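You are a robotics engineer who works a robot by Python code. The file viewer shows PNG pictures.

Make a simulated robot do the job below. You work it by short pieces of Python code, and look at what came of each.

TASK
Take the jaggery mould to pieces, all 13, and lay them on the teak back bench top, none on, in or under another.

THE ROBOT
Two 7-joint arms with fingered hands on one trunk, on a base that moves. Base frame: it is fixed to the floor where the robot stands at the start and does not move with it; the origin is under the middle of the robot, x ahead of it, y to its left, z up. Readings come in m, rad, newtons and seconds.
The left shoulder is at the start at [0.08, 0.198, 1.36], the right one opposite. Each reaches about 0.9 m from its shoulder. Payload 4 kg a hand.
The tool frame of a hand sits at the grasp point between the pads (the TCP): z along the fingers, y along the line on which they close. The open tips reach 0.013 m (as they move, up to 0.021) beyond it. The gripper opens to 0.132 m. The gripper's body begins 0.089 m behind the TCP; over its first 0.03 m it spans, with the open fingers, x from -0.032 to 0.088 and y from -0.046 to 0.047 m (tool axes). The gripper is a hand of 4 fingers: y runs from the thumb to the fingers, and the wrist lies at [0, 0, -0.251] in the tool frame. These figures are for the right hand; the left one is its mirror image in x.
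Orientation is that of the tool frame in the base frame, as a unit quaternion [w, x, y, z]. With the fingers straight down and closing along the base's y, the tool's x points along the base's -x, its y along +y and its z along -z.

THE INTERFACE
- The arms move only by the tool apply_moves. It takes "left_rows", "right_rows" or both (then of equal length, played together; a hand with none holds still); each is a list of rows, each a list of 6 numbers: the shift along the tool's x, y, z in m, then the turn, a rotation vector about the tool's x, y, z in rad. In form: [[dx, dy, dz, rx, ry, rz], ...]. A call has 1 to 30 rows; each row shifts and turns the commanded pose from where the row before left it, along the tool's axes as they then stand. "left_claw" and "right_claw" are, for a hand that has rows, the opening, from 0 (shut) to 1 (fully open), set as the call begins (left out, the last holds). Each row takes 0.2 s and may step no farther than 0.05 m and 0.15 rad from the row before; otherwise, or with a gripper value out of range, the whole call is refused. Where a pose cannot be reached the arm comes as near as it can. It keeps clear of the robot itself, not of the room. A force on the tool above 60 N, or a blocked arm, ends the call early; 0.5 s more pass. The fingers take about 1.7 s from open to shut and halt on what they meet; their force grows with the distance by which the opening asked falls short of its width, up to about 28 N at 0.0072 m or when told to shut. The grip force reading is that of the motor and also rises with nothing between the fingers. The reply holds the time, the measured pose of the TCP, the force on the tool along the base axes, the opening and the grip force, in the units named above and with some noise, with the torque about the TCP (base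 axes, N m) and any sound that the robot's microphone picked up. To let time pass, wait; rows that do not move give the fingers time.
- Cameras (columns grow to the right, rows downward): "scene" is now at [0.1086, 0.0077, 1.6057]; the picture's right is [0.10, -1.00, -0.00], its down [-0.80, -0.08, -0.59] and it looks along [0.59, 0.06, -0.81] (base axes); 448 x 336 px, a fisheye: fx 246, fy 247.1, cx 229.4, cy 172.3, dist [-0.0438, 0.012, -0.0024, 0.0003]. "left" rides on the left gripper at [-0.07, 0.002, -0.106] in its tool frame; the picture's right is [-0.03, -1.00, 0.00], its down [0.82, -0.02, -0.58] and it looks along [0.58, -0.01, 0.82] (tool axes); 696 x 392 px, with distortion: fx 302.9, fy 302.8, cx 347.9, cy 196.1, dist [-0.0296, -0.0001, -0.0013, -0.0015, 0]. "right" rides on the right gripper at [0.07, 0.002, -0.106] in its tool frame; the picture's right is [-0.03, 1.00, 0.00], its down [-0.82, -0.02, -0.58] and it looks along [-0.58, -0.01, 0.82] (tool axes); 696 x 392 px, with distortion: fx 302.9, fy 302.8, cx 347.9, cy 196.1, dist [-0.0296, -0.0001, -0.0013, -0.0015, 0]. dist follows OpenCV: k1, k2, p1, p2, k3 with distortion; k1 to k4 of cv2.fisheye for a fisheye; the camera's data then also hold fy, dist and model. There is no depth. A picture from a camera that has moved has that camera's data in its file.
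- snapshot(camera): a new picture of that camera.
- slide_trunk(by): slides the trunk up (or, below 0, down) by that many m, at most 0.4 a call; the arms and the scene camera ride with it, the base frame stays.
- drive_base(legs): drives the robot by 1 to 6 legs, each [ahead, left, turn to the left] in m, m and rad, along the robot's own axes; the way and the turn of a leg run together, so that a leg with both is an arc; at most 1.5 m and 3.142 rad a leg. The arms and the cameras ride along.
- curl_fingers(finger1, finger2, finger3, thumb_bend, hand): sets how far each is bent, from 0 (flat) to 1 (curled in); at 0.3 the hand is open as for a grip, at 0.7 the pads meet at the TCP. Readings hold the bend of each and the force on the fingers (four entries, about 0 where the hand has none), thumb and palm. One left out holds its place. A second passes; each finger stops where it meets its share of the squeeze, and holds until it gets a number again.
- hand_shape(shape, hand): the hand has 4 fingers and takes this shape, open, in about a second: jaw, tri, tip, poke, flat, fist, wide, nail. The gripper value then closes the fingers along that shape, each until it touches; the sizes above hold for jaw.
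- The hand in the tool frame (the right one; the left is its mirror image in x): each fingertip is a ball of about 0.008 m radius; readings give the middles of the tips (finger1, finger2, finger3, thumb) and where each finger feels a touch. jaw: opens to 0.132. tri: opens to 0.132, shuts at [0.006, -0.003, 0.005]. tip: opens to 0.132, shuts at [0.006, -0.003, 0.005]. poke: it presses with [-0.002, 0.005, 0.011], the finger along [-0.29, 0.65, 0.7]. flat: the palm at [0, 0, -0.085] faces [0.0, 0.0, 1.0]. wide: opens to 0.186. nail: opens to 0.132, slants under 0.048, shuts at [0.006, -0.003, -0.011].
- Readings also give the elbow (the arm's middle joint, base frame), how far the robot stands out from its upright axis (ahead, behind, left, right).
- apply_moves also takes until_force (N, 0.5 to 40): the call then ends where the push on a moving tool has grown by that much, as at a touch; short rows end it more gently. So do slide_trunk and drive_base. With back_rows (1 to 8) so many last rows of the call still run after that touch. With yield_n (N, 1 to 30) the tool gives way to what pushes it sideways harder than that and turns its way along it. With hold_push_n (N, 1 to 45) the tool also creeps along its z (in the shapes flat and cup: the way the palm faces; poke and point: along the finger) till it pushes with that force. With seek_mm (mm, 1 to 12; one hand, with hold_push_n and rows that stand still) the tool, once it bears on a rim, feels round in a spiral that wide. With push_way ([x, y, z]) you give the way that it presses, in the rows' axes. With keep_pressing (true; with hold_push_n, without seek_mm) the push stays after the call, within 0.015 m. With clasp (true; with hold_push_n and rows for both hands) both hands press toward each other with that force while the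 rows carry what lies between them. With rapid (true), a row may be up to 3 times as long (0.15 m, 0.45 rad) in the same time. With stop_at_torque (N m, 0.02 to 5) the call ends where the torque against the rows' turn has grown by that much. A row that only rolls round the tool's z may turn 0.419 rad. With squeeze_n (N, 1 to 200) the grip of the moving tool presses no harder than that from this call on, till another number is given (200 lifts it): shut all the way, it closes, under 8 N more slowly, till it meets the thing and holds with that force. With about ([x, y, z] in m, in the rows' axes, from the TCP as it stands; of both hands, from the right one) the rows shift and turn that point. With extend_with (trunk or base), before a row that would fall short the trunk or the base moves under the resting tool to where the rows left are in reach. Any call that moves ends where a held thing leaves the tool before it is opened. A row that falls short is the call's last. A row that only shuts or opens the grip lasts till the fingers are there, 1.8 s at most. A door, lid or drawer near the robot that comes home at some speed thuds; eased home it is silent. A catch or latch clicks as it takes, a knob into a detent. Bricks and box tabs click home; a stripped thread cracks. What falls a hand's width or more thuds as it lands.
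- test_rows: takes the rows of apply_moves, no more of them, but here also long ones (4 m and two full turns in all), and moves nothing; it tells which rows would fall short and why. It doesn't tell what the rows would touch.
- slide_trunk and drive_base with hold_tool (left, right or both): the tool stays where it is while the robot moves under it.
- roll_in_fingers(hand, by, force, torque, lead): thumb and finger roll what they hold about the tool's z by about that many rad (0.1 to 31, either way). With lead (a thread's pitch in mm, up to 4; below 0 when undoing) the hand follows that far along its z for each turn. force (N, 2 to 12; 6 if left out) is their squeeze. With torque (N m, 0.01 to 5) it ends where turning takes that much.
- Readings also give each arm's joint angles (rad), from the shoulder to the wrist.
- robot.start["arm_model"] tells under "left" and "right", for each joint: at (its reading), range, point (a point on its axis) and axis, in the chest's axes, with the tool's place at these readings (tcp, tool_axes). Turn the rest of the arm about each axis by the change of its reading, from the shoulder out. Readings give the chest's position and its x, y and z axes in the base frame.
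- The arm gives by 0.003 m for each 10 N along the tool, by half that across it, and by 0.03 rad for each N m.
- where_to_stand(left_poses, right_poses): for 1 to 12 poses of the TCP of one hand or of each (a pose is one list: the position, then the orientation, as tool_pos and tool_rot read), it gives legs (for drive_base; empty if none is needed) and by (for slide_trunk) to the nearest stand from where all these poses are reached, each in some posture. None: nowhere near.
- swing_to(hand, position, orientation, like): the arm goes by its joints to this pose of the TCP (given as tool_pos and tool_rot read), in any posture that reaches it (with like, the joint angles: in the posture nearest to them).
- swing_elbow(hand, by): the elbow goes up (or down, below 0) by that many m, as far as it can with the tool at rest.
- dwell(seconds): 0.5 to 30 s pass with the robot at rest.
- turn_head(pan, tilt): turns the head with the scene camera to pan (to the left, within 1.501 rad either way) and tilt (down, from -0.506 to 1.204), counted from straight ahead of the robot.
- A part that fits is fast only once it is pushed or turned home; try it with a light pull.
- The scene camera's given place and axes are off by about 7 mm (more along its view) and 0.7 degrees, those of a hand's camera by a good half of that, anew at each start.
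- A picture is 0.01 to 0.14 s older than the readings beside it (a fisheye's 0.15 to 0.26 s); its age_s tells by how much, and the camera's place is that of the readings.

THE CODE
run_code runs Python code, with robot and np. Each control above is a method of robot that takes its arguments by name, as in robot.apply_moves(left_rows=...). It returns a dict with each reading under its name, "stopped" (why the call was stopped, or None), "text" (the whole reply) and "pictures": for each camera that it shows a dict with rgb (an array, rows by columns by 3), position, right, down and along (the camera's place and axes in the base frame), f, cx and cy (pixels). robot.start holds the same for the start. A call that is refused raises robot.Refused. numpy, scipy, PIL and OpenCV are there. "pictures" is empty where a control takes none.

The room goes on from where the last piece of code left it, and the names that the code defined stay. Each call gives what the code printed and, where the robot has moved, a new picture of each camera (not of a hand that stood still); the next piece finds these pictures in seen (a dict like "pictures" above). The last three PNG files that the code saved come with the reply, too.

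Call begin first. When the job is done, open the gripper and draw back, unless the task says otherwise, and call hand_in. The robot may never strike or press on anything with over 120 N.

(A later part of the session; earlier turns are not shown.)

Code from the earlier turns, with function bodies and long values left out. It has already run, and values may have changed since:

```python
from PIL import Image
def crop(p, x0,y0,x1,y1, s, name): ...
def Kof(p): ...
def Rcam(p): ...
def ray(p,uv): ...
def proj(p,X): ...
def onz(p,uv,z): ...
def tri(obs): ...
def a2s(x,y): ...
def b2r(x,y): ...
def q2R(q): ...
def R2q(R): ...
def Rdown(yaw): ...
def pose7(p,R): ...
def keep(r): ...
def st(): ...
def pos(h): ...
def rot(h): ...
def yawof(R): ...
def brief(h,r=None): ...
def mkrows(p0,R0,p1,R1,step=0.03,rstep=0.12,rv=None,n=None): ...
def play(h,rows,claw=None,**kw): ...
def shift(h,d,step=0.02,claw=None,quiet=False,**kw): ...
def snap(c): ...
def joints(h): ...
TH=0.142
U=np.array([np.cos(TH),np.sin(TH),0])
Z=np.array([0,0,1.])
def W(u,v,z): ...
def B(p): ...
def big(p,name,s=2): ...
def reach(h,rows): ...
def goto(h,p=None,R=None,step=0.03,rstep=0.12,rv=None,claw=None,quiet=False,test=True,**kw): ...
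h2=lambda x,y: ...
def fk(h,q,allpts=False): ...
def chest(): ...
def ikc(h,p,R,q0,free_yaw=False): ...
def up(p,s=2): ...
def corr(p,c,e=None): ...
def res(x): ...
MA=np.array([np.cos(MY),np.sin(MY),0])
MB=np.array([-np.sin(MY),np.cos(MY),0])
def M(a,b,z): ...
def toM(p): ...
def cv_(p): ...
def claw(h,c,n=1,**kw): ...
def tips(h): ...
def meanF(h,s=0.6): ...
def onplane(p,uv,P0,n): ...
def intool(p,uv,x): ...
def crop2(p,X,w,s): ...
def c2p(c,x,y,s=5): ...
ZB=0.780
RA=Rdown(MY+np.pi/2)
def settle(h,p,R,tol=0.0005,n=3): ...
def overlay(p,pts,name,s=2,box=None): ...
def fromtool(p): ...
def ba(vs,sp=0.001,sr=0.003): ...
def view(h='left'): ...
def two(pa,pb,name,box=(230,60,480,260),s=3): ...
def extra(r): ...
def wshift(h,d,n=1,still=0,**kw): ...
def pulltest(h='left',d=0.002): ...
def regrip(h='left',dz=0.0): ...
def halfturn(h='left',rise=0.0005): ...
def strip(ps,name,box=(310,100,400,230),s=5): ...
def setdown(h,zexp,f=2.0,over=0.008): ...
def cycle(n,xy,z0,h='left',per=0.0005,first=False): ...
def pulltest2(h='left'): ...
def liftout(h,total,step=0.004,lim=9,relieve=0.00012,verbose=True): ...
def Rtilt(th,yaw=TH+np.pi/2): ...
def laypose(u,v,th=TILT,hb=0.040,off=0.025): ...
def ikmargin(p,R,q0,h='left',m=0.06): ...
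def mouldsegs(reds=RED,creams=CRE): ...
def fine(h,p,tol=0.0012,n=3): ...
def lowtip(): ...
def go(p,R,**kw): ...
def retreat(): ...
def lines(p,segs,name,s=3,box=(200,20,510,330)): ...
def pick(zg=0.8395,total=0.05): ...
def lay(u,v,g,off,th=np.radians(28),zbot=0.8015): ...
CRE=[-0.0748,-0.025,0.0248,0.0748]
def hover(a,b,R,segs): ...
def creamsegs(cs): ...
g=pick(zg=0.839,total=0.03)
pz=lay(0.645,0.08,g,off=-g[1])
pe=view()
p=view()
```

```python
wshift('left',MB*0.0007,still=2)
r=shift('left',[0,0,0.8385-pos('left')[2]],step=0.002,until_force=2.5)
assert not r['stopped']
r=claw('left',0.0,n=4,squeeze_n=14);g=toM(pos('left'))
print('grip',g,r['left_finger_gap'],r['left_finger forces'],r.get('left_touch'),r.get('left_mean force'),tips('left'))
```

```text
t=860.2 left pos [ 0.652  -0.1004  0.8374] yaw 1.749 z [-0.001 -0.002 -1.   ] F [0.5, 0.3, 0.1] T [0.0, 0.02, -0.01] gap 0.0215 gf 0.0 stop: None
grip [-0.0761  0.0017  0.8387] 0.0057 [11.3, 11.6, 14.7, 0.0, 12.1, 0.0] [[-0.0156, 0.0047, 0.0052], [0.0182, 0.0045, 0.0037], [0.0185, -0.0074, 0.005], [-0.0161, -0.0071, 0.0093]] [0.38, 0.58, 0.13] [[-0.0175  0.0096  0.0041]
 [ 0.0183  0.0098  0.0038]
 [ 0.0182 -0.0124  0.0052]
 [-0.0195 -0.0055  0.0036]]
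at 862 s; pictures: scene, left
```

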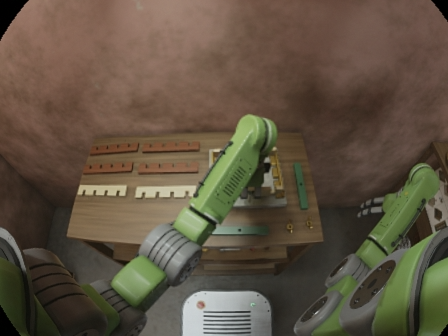

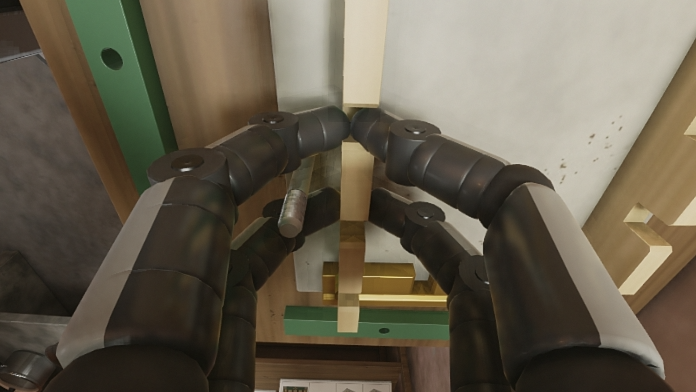

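```python
claw('left',0.17,n=2)
r=shift('left',[0,0,0.06],step=0.003,until_force=3);assert not r['stopped']
p=hover(-0.0745,-0.075,RA,creamsegs([CRE[0]]))
```

```text
t=868.0 left pos [ 0.6551 -0.0991  0.8994] yaw 1.748 z [ 0.    -0.003 -1.   ] F [-0.6, -0.1, 0.3] T [0.01, -0.02, -0.01] gap 0.0231 gf 0.2 stop: None
[-0.0753 -0.0756  0.8656] [-0.721  0.3    0.873  0.695  2.253  2.37  -0.133]
at 873 s; pictures: scene, left, a.png
```

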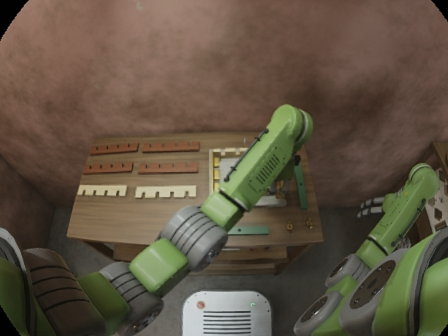

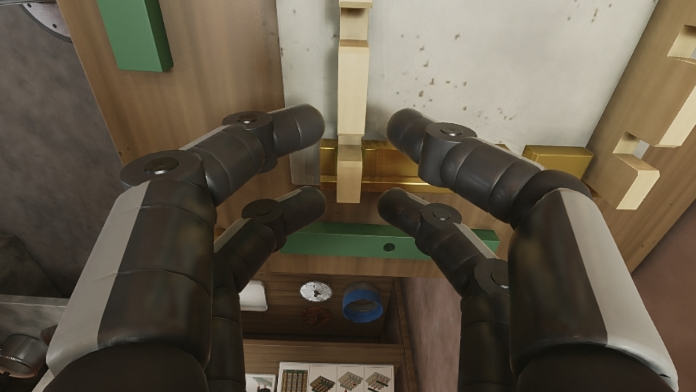

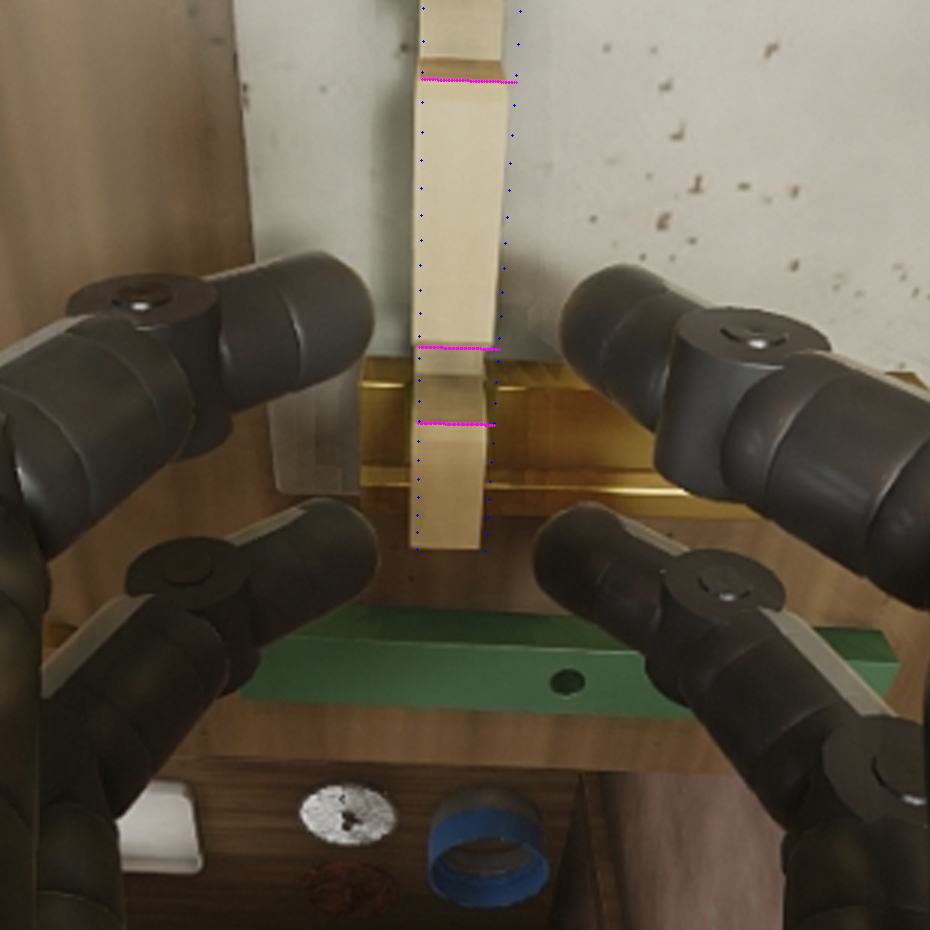

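```python
wshift('left',-MA*0.0008,still=2)
g=pick(zg=0.8385,total=0.03)
p=view()
```

```text
grip [-0.0744 -0.0767  0.8398] 0.0083 [15.3, 13.5, 13.7, 0.0, 15.0, 0.0] [[-0.0172, 0.0064, 0.0048], [0.0179, 0.0052, 0.0043], [0.0182, -0.0069, 0.0056], [-0.0183, -0.0063, 0.0052]] [-0.25, 0.06, 0.0]
  lift 0.004 [-0.0754 -0.0769  0.8434] [ 0.17 -0.23 -0.56] [-0.04, 0.01, -0.02] 0.0083 16.1 
  lift 0.008 [-0.075  -0.0762  0.8479] [-0.58  0.04 -0.76] [-0.01, 0.01, -0.02] 0.0083 15.7 
  lift 0.012 [-0.0743 -0.076   0.8512] [-0.2   0.02 -0.52] [-0.04, -0.02, -0.03] 0.0083 16.1 
weight (array([-1.1,  0.1, -0.5]), array([-0.03, -0.01,  0.02])) 0.0083
at 886 s; pictures: scene, left
```

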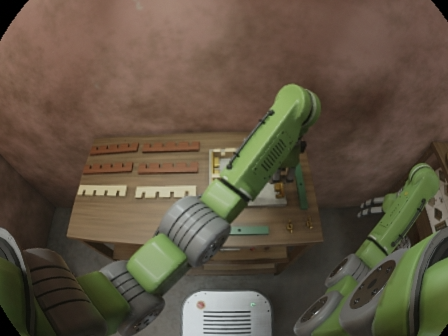

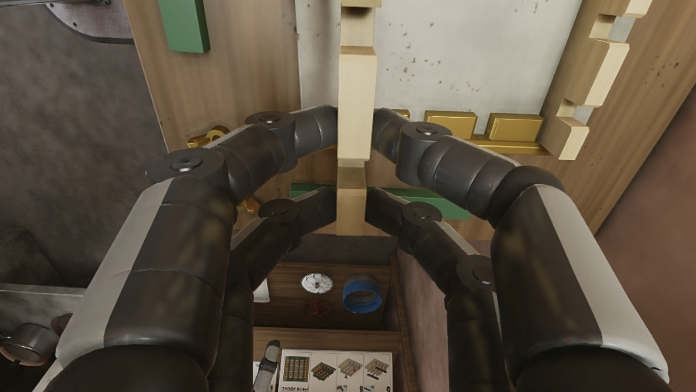

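```python
pz=lay(0.555,0.322,g,off=-g[1])
retreat()
p=hover(0.0750,0.075,RA,creamsegs([CRE[3]]))
big(pz,'b.png',1)
```

```text
>> stops so far: 1
Traceback (most recent call last):
  File "code68", line 2, in <module>
    pz=lay(0.555,0.322,g,off=-g[1])
  File "code58", line 7, in lay
    go(P1+0.06*Z,Rtilt(th),step=0.02,rstep=0.08)
    ~~^^^^^^^^^^^^^^^^^^^^^^^^^^^^^^^^^^^^^^^^^^
  File "code55", line 4, in go
    keep(robot.dwell(seconds=0.5));kw.setdefault('quiet',True);return goto('left',p,R,**kw)
                                                                      ~~~~^^^^^^^^^^^^^^^^^
  File "code8", line 14, in goto
    if r['stopped'] and 'until_force' not in kw and 'stop_at_torque' not in kw: raise RuntimeError('stopped: '+str(r['stopped']))
                                                                                ^^^^^^^^^^^^^^^^^^^^^^^^^^^^^^^^^^^^^^^^^^^^^^^^^
RuntimeError: stopped: stopped in row 8 (left hand): the arm was blocked (arm near the robot's body); the commanded pose is now the measured one
at 896 s; pictures: scene, left
```

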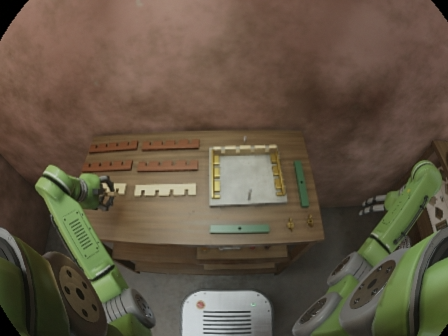

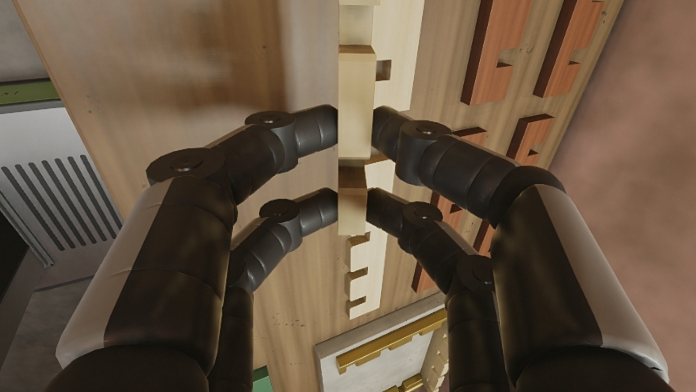

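```python
print(st()['text'][:1200]);print(B(pos('left')))
r=keep(robot.drive_base(legs=[[-0.09,0,0]],hold_tool='left'));extra(r);brief('left');print(B(pos('left')),B(np.array(r['chest position'])),joints('left'),r['left_elbow'])
```

```text
t: 896.2
left_tool_pos: [0.5448, 0.3191, 0.8815]
left_tool_rot: [-0.158, 0.739, -0.64, 0.142]
left_contact_force: [0.0, -0.6, -0.2]
left_wrist_torque: [-0.06, 0.01, -0.01]
left_finger_gap: 0.0083
left_finger_force: 15.9
left_shape: jaw
left_bend: [0.68, 0.69, 0.68, 0.68]
left_finger forces: [15.5, 13.6, 13.9, 0.1, 14.8, 0.0]
left_fingertips: [[-0.0179, 0.0108, 0.0049], [0.0181, 0.0112, 0.0036], [0.0182, -0.0112, 0.0048], [-0.0193, -0.0108, 0.005]]
left_touch: [[-0.0179, 0.0063, 0.0047], [0.0176, 0.0059, 0.004], [0.0174, -0.0067, 0.0052], [-0.0188, -0.0058, 0.0047]]
left_joint angles: [0.604, -0.67, 1.166, 1.625, 2.618, 2.197, -1.288]
left_elbow: [0.2337, 0.1153, 0.9812]
right_tool_pos: [0.5902, -0.5429, 0.8359]
right_tool_rot: [0.001, 0.229, 0.974, 0.001]
right_contact_force: [-0.6, 0.2, -0.7]
right_wrist_torque: [0.01, 0.02, 0.0]
right_finger_gap: 0.132
right_finger_force: 0.0
right_shape: jaw
right_bend: [0.3, 0.3, 0.3, 0.3]
right_finger forces: [0.1, 0.1, 0.0, 0.0, 0.0, 0.1]
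right_fingertips: [[0.0181, 0.0743, 0.0054], [-0.0177, 0.0738, 0.0051], [-0.0171, -0.0735, 0.005], [0.0176, -0.0748, 0.0051]]
right_joint angles: [0.862, -0.154, 0.888, 1.323, 1.862, 2.847, 0.033]
right_elbo
[0.5845 0.2388 0.8815]
   >> stops so far: 1
t=898.8 left pos [0.5447 0.3189 0.8811] yaw 1.711 z [ 0.411  0.05  -0.91 ] F [-0.5, -0.6, -1.0] T [-0.08, -0.03, 0.0] gap 0.0083 gf 16.0 stop: None
[0.5843 0.2386 0.8811] [ 0.0751 -0.1202  1.2451] [ 0.463 -0.344  1.086  1.363  2.604  2.131 -1.133] [0.2095, 0.1477, 0.9864]
at 899 s; pictures: scene, right
```

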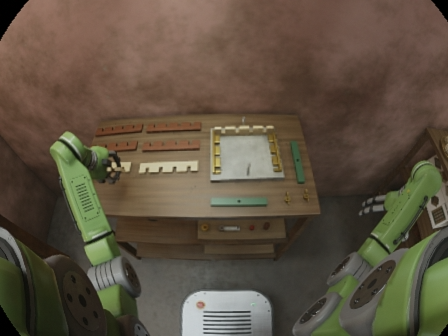

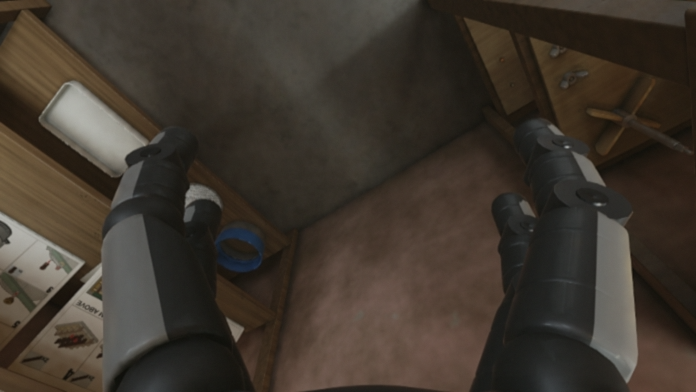

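```python
def lay2(u,v,g,off,th=np.radians(28),zbot=0.8005):
    hb=g[2]-zbot
    P1=laypose(u,v,th,hb=hb,off=off)
    go(P1+0.06*Z,Rtilt(th),step=0.015,rstep=0.06)
    go(P1+0.014*Z,Rtilt(th),step=0.012)
    ok=setdown('left',P1[2],f=2.5);print(B(pos('left')),B(P1),st()['left_elbow'],joints('left'));assert ok and abs(pos('left')[2]-P1[2])<0.006
    for c in (0.12,0.2,0.3): claw('left',c,n=2)
    r=wshift('left',-U*0.003-Z*(lowtip()-ZB-0.0125),n=4,still=2,until_force=3)
    r=wshift('left',-U*0.022,n=14,still=2);print(r['stopped'],lowtip()-ZB,r.get('left_mean force'))
    shift('left',[0,0,0.012],step=0.006,quiet=True)
    return view()
pz=lay2(0.555,0.322,g,off=-g[1])
```

```text
>> stops so far: 1
   >> stops so far: 1
   >> stops so far: 1
   >> stops so far: 1
setdown z 0.8144 F [-0.3 -1.1 -0.3] [ 0.09  0.03 -0.04] touched
[0.5633 0.2482 0.8144] [0.5638 0.2453 0.8175] [0.1721, 0.1238, 0.9582] [ 0.527 -0.428  0.906  1.466  2.806  1.829 -1.068]
   >> stops so far: 1
   >> stops so far: 1
   >> stops so far: 1
   >> stops so far: 1
   >> stops so far: 1
None 0.012797311236755204 [-0.49, -0.01, 0.12]
   >> stops so far: 1
at 915 s; pictures: scene, left
```

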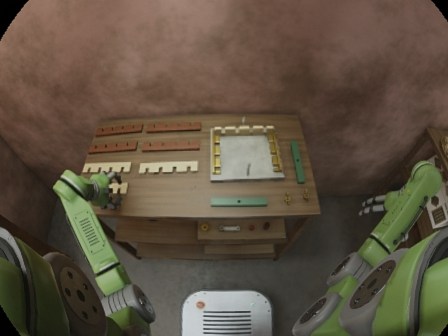

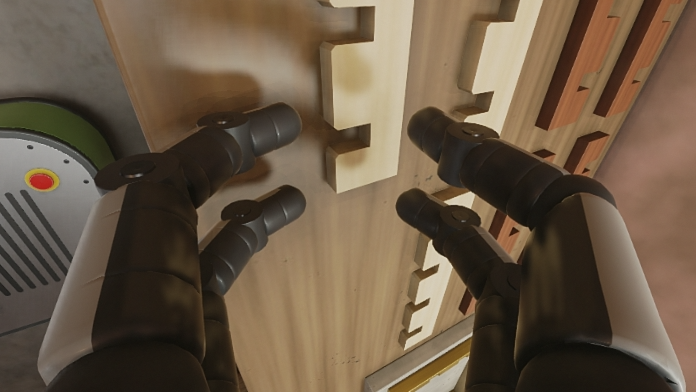

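```python
_extra=extra
def extra(r):
    keys=set(k for k in robot.start.keys())
    for l in r['text'].split('\n'):
        k=l.split(':')[0]
        if k not in keys and 'joints allow' not in l and 'mean force' not in l and not l.startswith('stopped in row') and not k.endswith('_touch') and l!='stops so far: 1': print('   >>',l)
shift('left',[0,0,0.04],step=0.012)
go(W(0.63,0.12,0.925),Rdown(TH+np.pi/2),step=0.02,rstep=0.08)
r=keep(robot.drive_base(legs=[[0.088,0,0]]));extra(r);print(r['stopped'],B(np.array(r['chest position'])),r['robot x, y, heading'])
p=hover(0.0750,0.075,RA,creamsegs([CRE[3]]))
```

```text
t=916.5 left pos [0.4973 0.3198 0.8612] yaw 1.712 z [ 0.468  0.066 -0.881] F [-0.4, 0.4, 0.0] T [0.01, -0.02, -0.02] gap 0.0388 gf 0.0 stop: None
None [ 0.1623 -0.1209  1.2492] [0.1761, -0.0968, 0.148]
[0.0746 0.075  0.8646] [-0.337  0.616  0.543  0.654  2.321  2.272 -0.449]
at 931 s; pictures: scene, right, left, a.png
```

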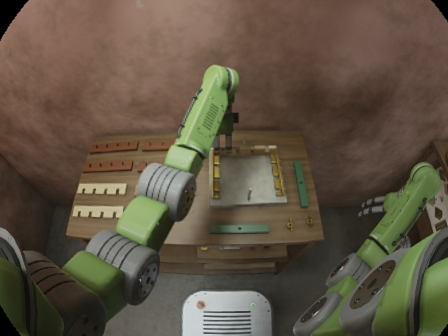

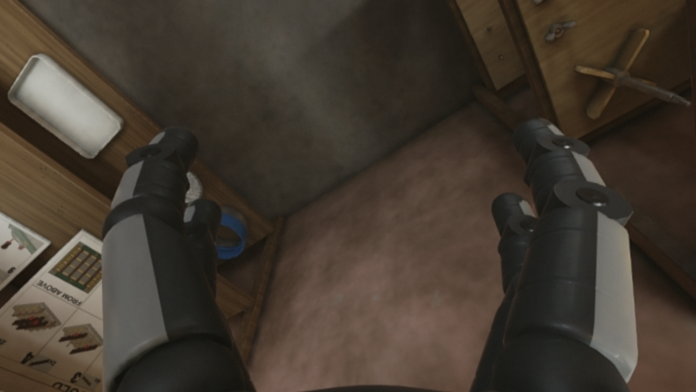

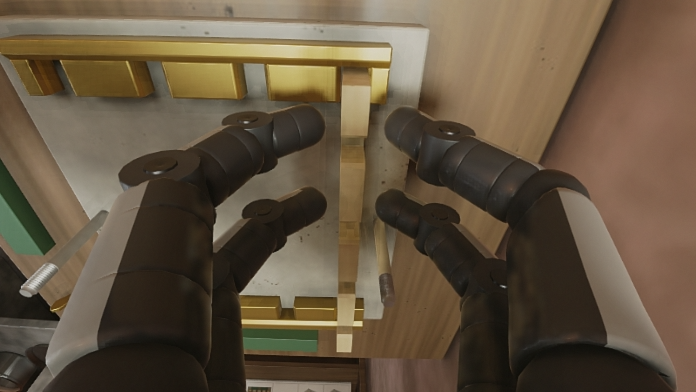

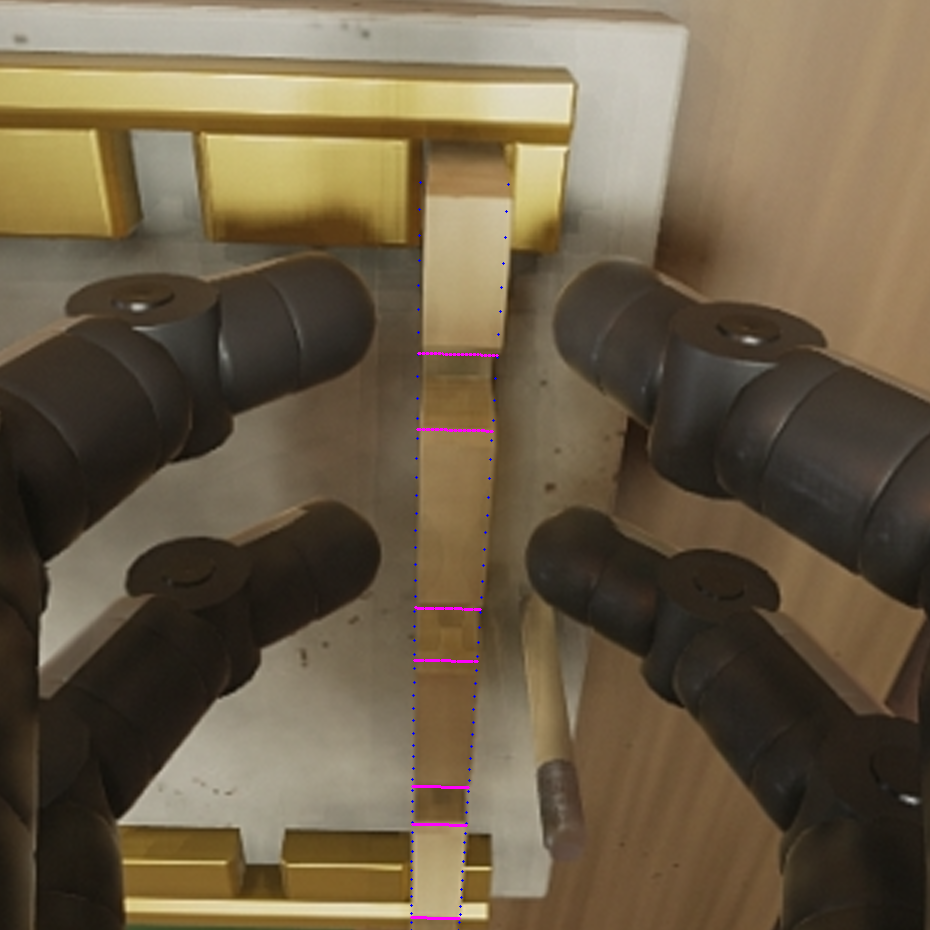

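```python
g=pick(zg=0.8385,total=0.03)
shift('left',[0,0,0.932-pos('left')[2]],step=0.012,quiet=True)
go(W(0.73,0.15,0.925),Rdown(TH+np.pi/2),step=0.02)
r=keep(robot.drive_base(legs=[[-0.125,0,0]]));extra(r);print(r['stopped'],B(np.array(r['chest position'])),B(pos('left')),r['left_finger_gap'])
```

```text
grip [0.0737 0.0729 0.8372] 0.0075 [14.6, 13.2, 13.0, 0.1, 15.4, 0.0] [[-0.018, 0.0064, 0.0052], [0.0181, 0.0065, 0.0047], [0.0186, -0.0062, 0.0053], [-0.0187, -0.0057, 0.0058]] [0.21, 0.06, 0.06]
  lift 0.004 [0.0742 0.0724 0.842 ] [-0.23 -0.07 -0.92] [0.06, 0.01, 0.0] 0.0075 16.1 
  lift 0.008 [0.0741 0.0726 0.8463] [-0.33 -0.21 -0.06] [0.05, 0.02, 0.01] 0.0075 16.2 
  lift 0.012 [0.0757 0.0745 0.8505] [ 0.08 -0.47  0.09] [0.04, 0.01, 0.02] 0.0075 15.9 
weight (array([ 0. ,  0.8, -0.4]), array([0.04, 0.04, 0.03])) 0.0075
None [ 0.0359 -0.1214  1.2532] [0.606  0.1517 0.9253] 0.0075
at 950 s; pictures: scene, right, left
```

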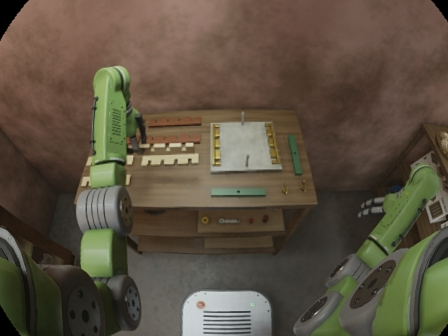

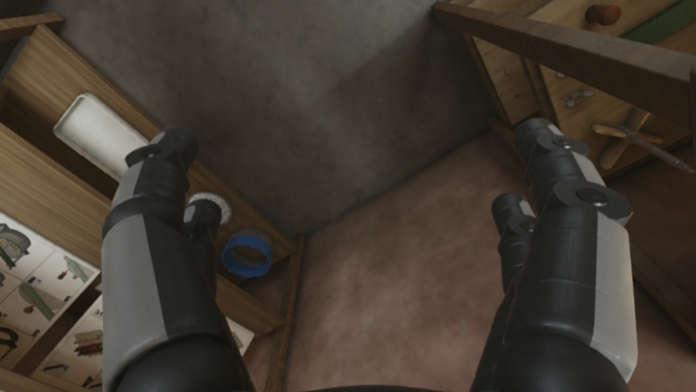

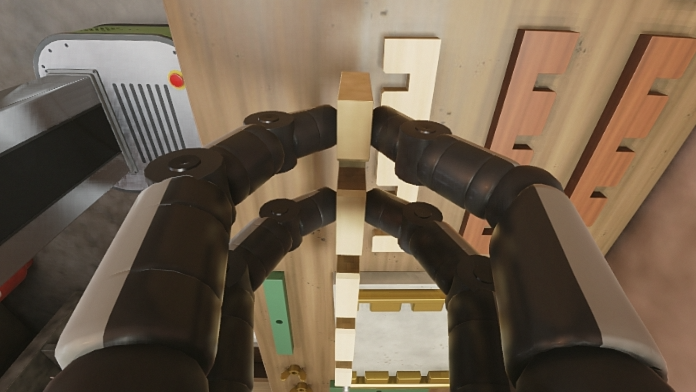

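```python
pz=lay2(0.555,0.073,g,off=-g[1],zbot=0.8015)
shift('left',[0,0,0.05],step=0.012)
go(W(0.56,0.15,0.94),Rdown(TH+np.pi),step=0.02,rstep=0.1,claw=1.0)
pe=view();big(pe,'a.png',2);big(pz,'b.png',1)
```

```text
setdown z 0.8136 F [ 0.4  0.5 -1.2] [ 0.01 -0.01 -0.03] touched
[0.5644 0.1451 0.8136] [0.5655 0.1459 0.8143] [0.1366, 0.1056, 0.9617] [ 0.202 -0.419  0.883  1.47   2.697  1.751 -0.724]
None 0.010437011146230857 [0.11, -0.28, 0.06]
t=969.8 left pos [0.5133 0.2185 0.8702] yaw 1.715 z [ 0.463  0.067 -0.884] F [0.0, -0.3, 0.1] T [-0.02, -0.02, 0.03] gap 0.0381 gf 0.2 stop: None
at 975 s; pictures: scene, left, a.png, b.png
```

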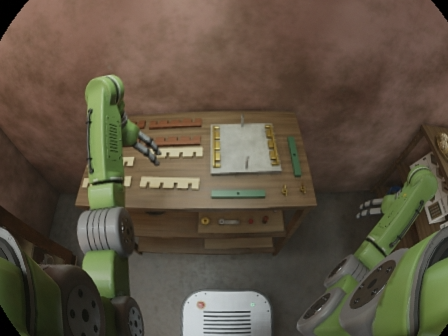

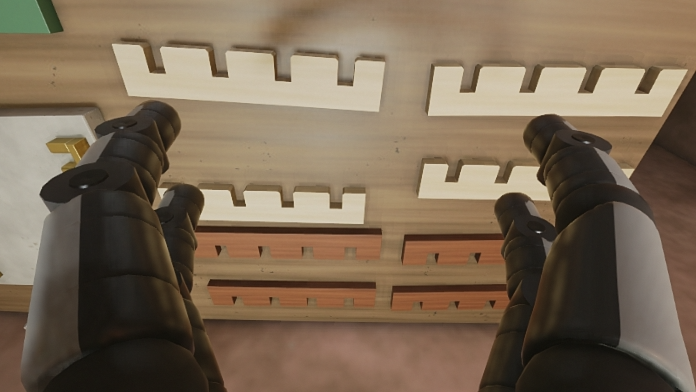

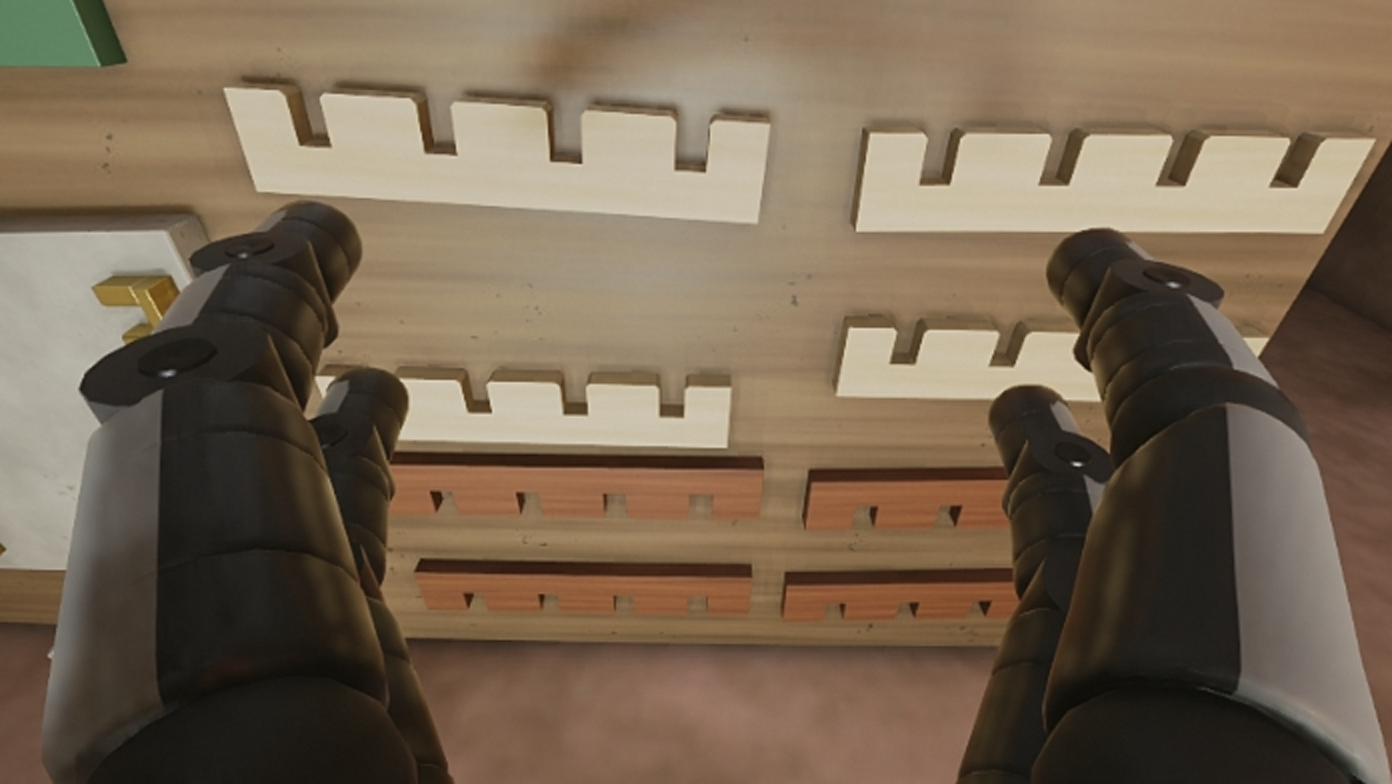

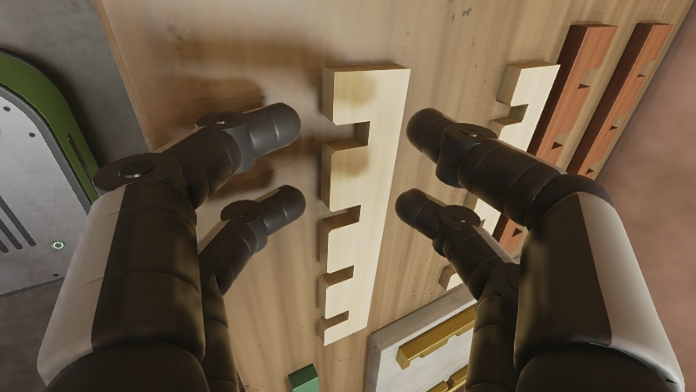

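```python
zt=ZB+0.012
for nm,uv in [('c3 far L',(727,447)),('c3 near L',(731,388)),('c3 far R',(402,441)),('red2 near L',(762,469)),('red2 near R',(395,465)),('c4 far L',(757,223)),('c4 far R',(258,191)),('c4 near L',(770,123)),('c4 near R',(224,88)),('col2 c4 far R',(857,231)),('col2 c4 far L',(1325,234)),('col2 c4 near L',(1373,138)),('col2 c3 far R',(840,396))]:
    print(nm,B(onz(pe,h2(*uv),zt)))
print('edge',B(onz(pe,h2(1388,142),ZB)),B(onz(pe,h2(1262,352),ZB)))
go(W(0.62,0.02,0.96),Rdown(TH+np.pi),step=0.02)
pf=view();big(pf,'a.png',2)
```

```text
c3 far L [0.7095 0.172  0.792 ]
c3 near L [0.6705 0.1715 0.792 ]
c3 far R [ 0.7118 -0.0054  0.792 ]
red2 near L [0.7249 0.1926 0.792 ]
red2 near R [ 0.7296 -0.0137  0.792 ]
c4 far L [0.5844 0.177  0.792 ]
c4 far R [ 0.5771 -0.034   0.792 ]
c4 near L [0.5442 0.1786 0.792 ]
c4 near R [ 0.5373 -0.0329  0.792 ]
col2 c4 far R [0.5863 0.2207 0.792 ]
col2 c4 far L [0.5782 0.4328 0.792 ]
col2 c4 near L [0.5372 0.4286 0.792 ]
col2 c3 far R [0.6735 0.228  0.792 ]
edge [0.5402 0.4499 0.78  ] [0.6463 0.4518 0.78  ]
at 978 s; pictures: scene, left, a.png
```

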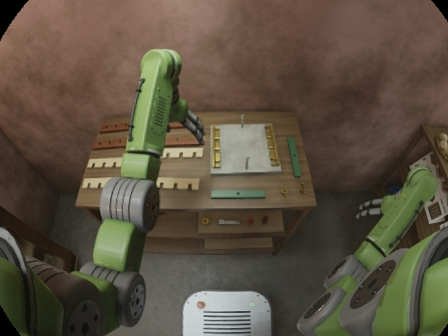

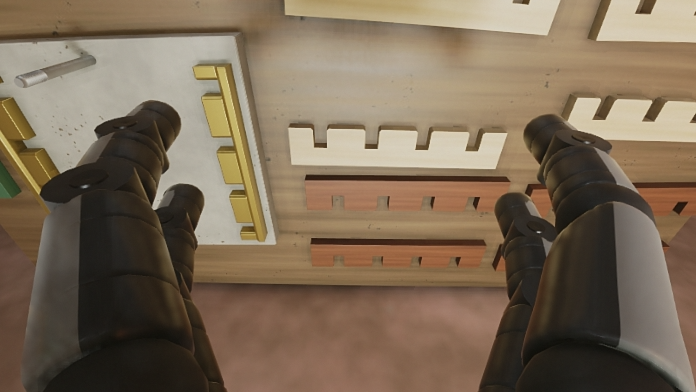

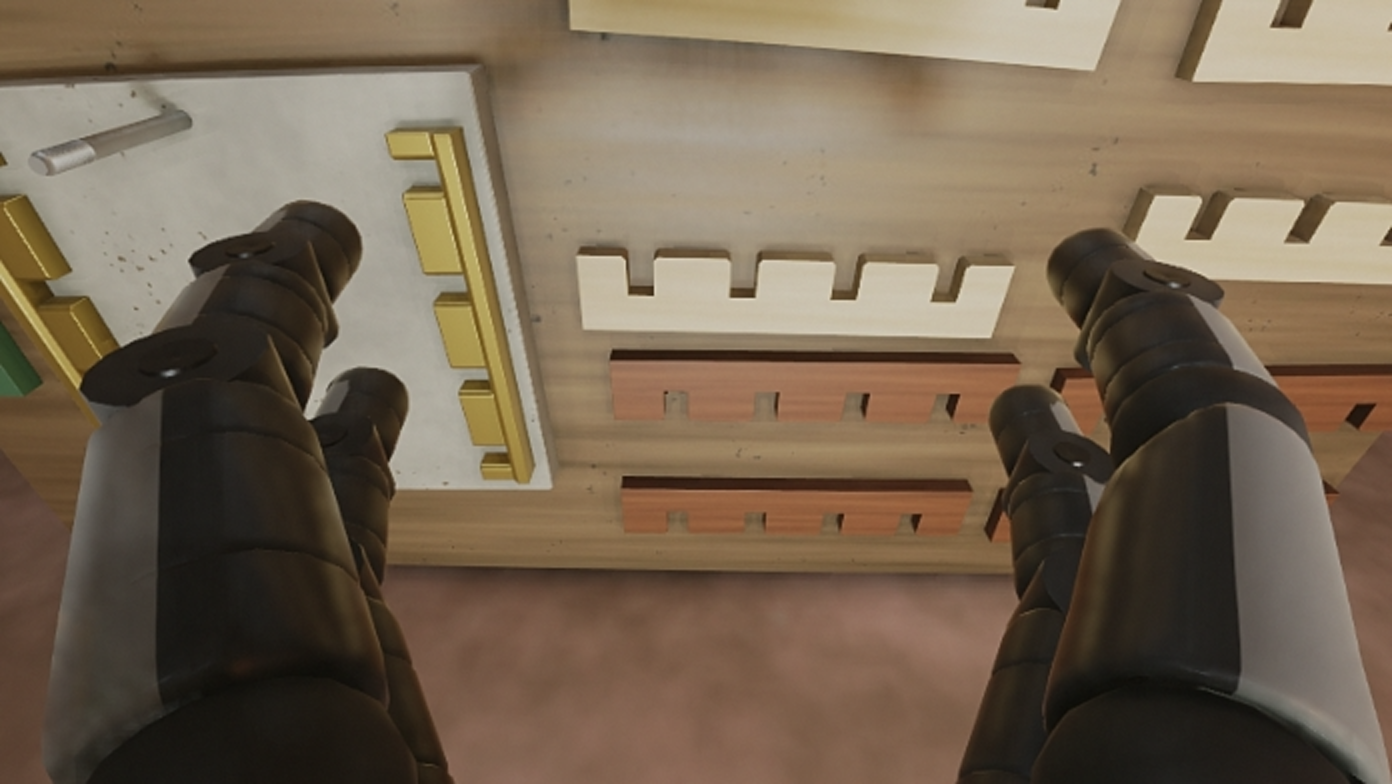

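```python
r=keep(robot.slide_trunk(by=0.12));extra(r)
r=keep(robot.drive_base(legs=[[-0.10,0,0]]));extra(r);print(r['stopped'],B(np.array(r['chest position'])),r['stands out'])
r=keep(robot.drive_base(legs=[[0,0,-1.2]]));extra(r);print(r['stopped'],r['robot x, y, heading'])
ims=[]
for pan,tilt in [(-1.5,0.35),(-0.7,0.45)]:
    robot.turn_head(pan=pan,tilt=tilt);ims.append(up(snap('scene')))
Image.fromarray(np.hstack(ims)).save('a.png')
```

```text
None [-0.0696 -0.1222  1.3834] [0.642, 0.275, 0.275, 0.585]
None [-0.0485, -0.1257, -1.112]
at 989 s; pictures: scene, right, left, a.png
```

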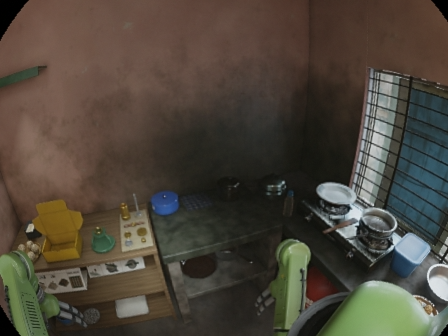

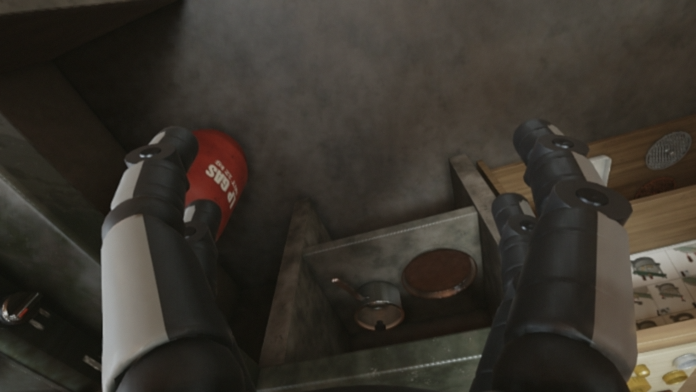

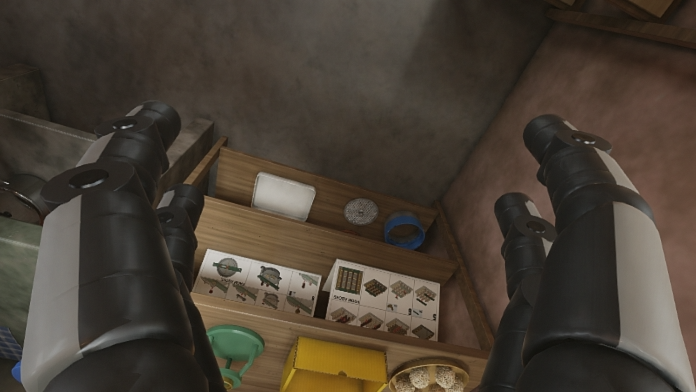

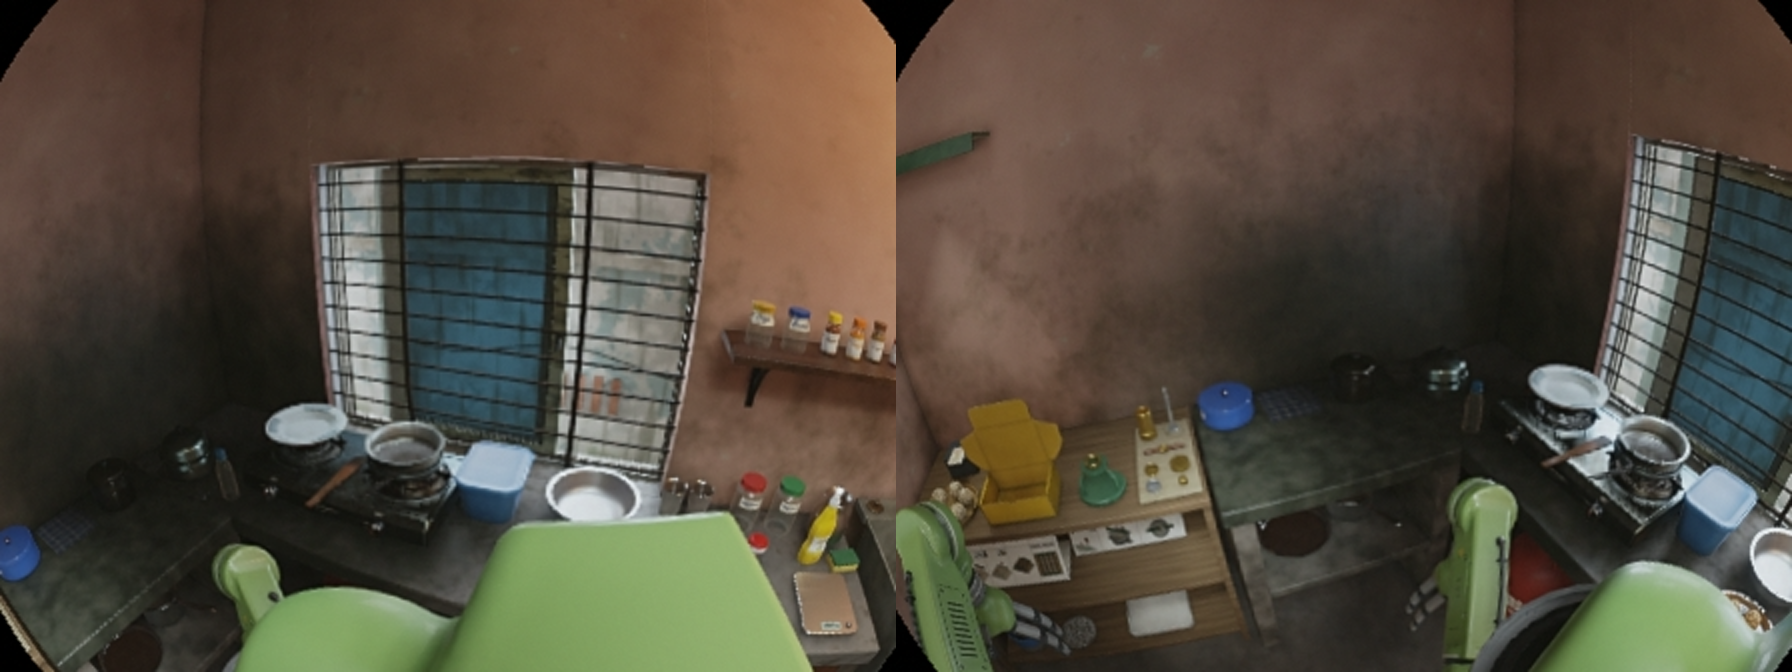

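```python
r=keep(robot.drive_base(legs=[[0,0,1.257]]));extra(r);print(r['stopped'],r['robot x, y, heading'])
robot.turn_head(pan=0.15,tilt=0.85)
print(B(pos('left')))
go(W(0.44,0.22,1.06),rot('left'),step=0.02)
go(W(0.34,0.44,1.04),rot('left'),step=0.02)
keep(robot.dwell(seconds=2))
ps=snap('scene');crop(ps,110,90,380,250,5,'a.png');brief('left');brief('right')
```

```text
None [-0.0513, -0.1276, 0.149]
[0.517  0.0235 1.0792]
t=1002.5 left pos [0.2746 0.4847 1.0385] yaw -2.997 z [ 0.005 -0.008 -1.   ] F [0.1, 0.5, 0.1] T [0.0, 0.03, 0.02] gap 0.1313 gf 0.0 stop: None
t=1002.5 right pos [ 0.3633 -0.5727  0.9577] yaw -0.456 z [ 0.  0. -1.] F [0.0, 0.7, -0.5] T [0.03, 0.02, 0.01] gap 0.132 gf 0.1 stop: None
at 1003 s; pictures: scene, right, left, a.png
```

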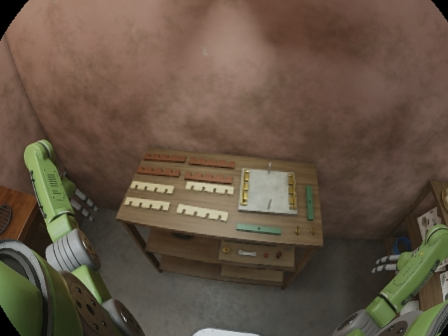

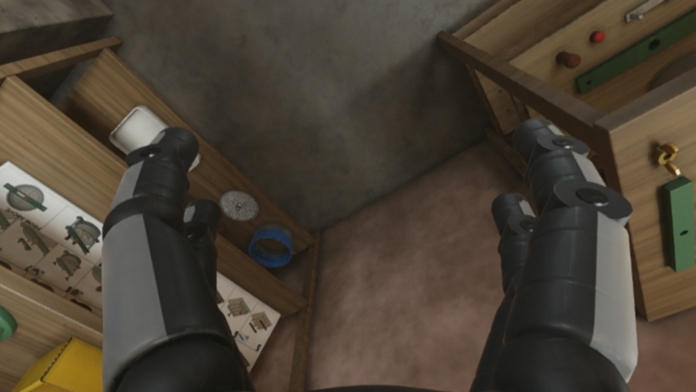

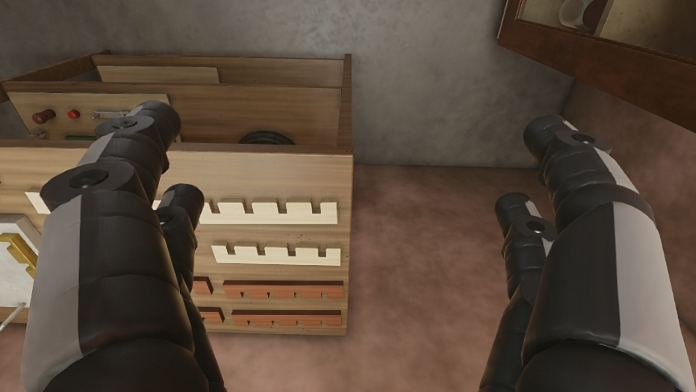

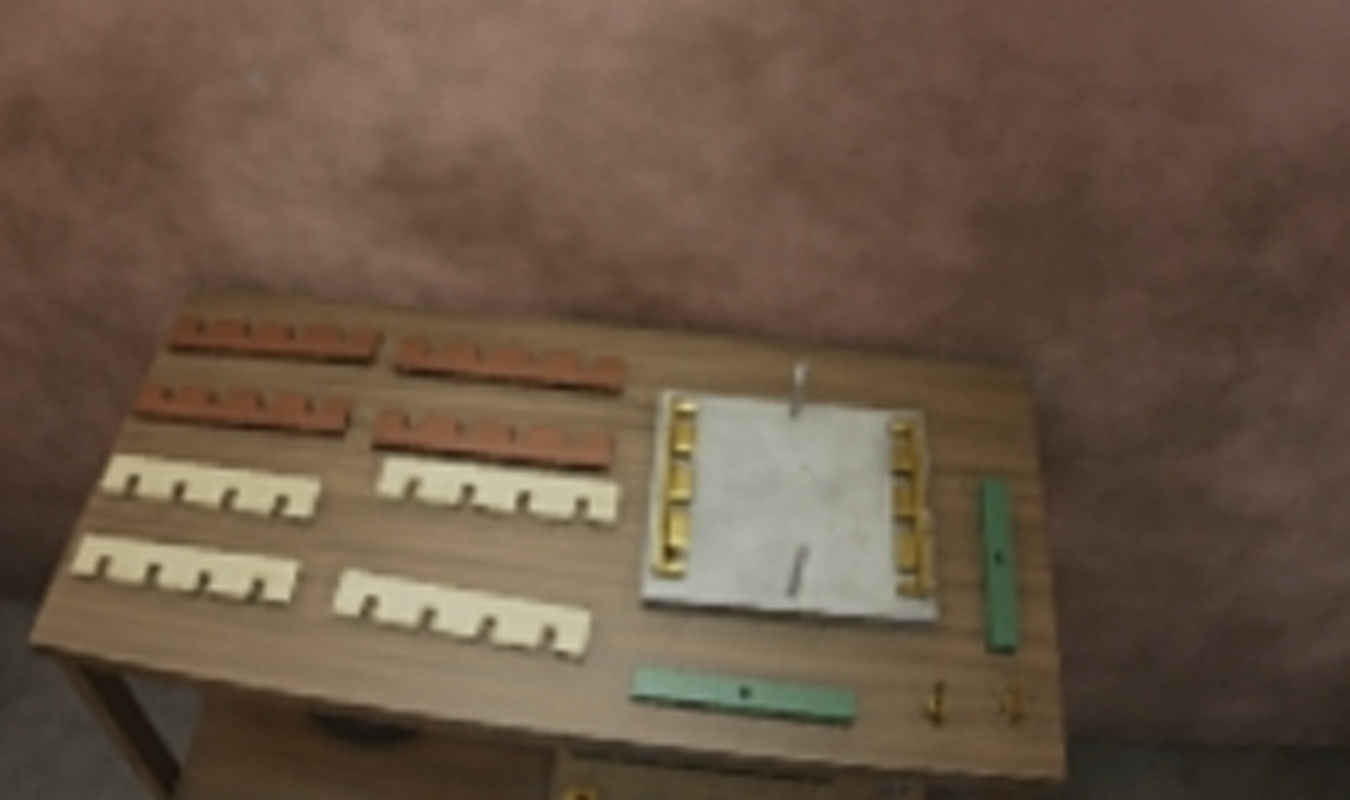

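Request:
hand_in()

```text
Handed in.
```

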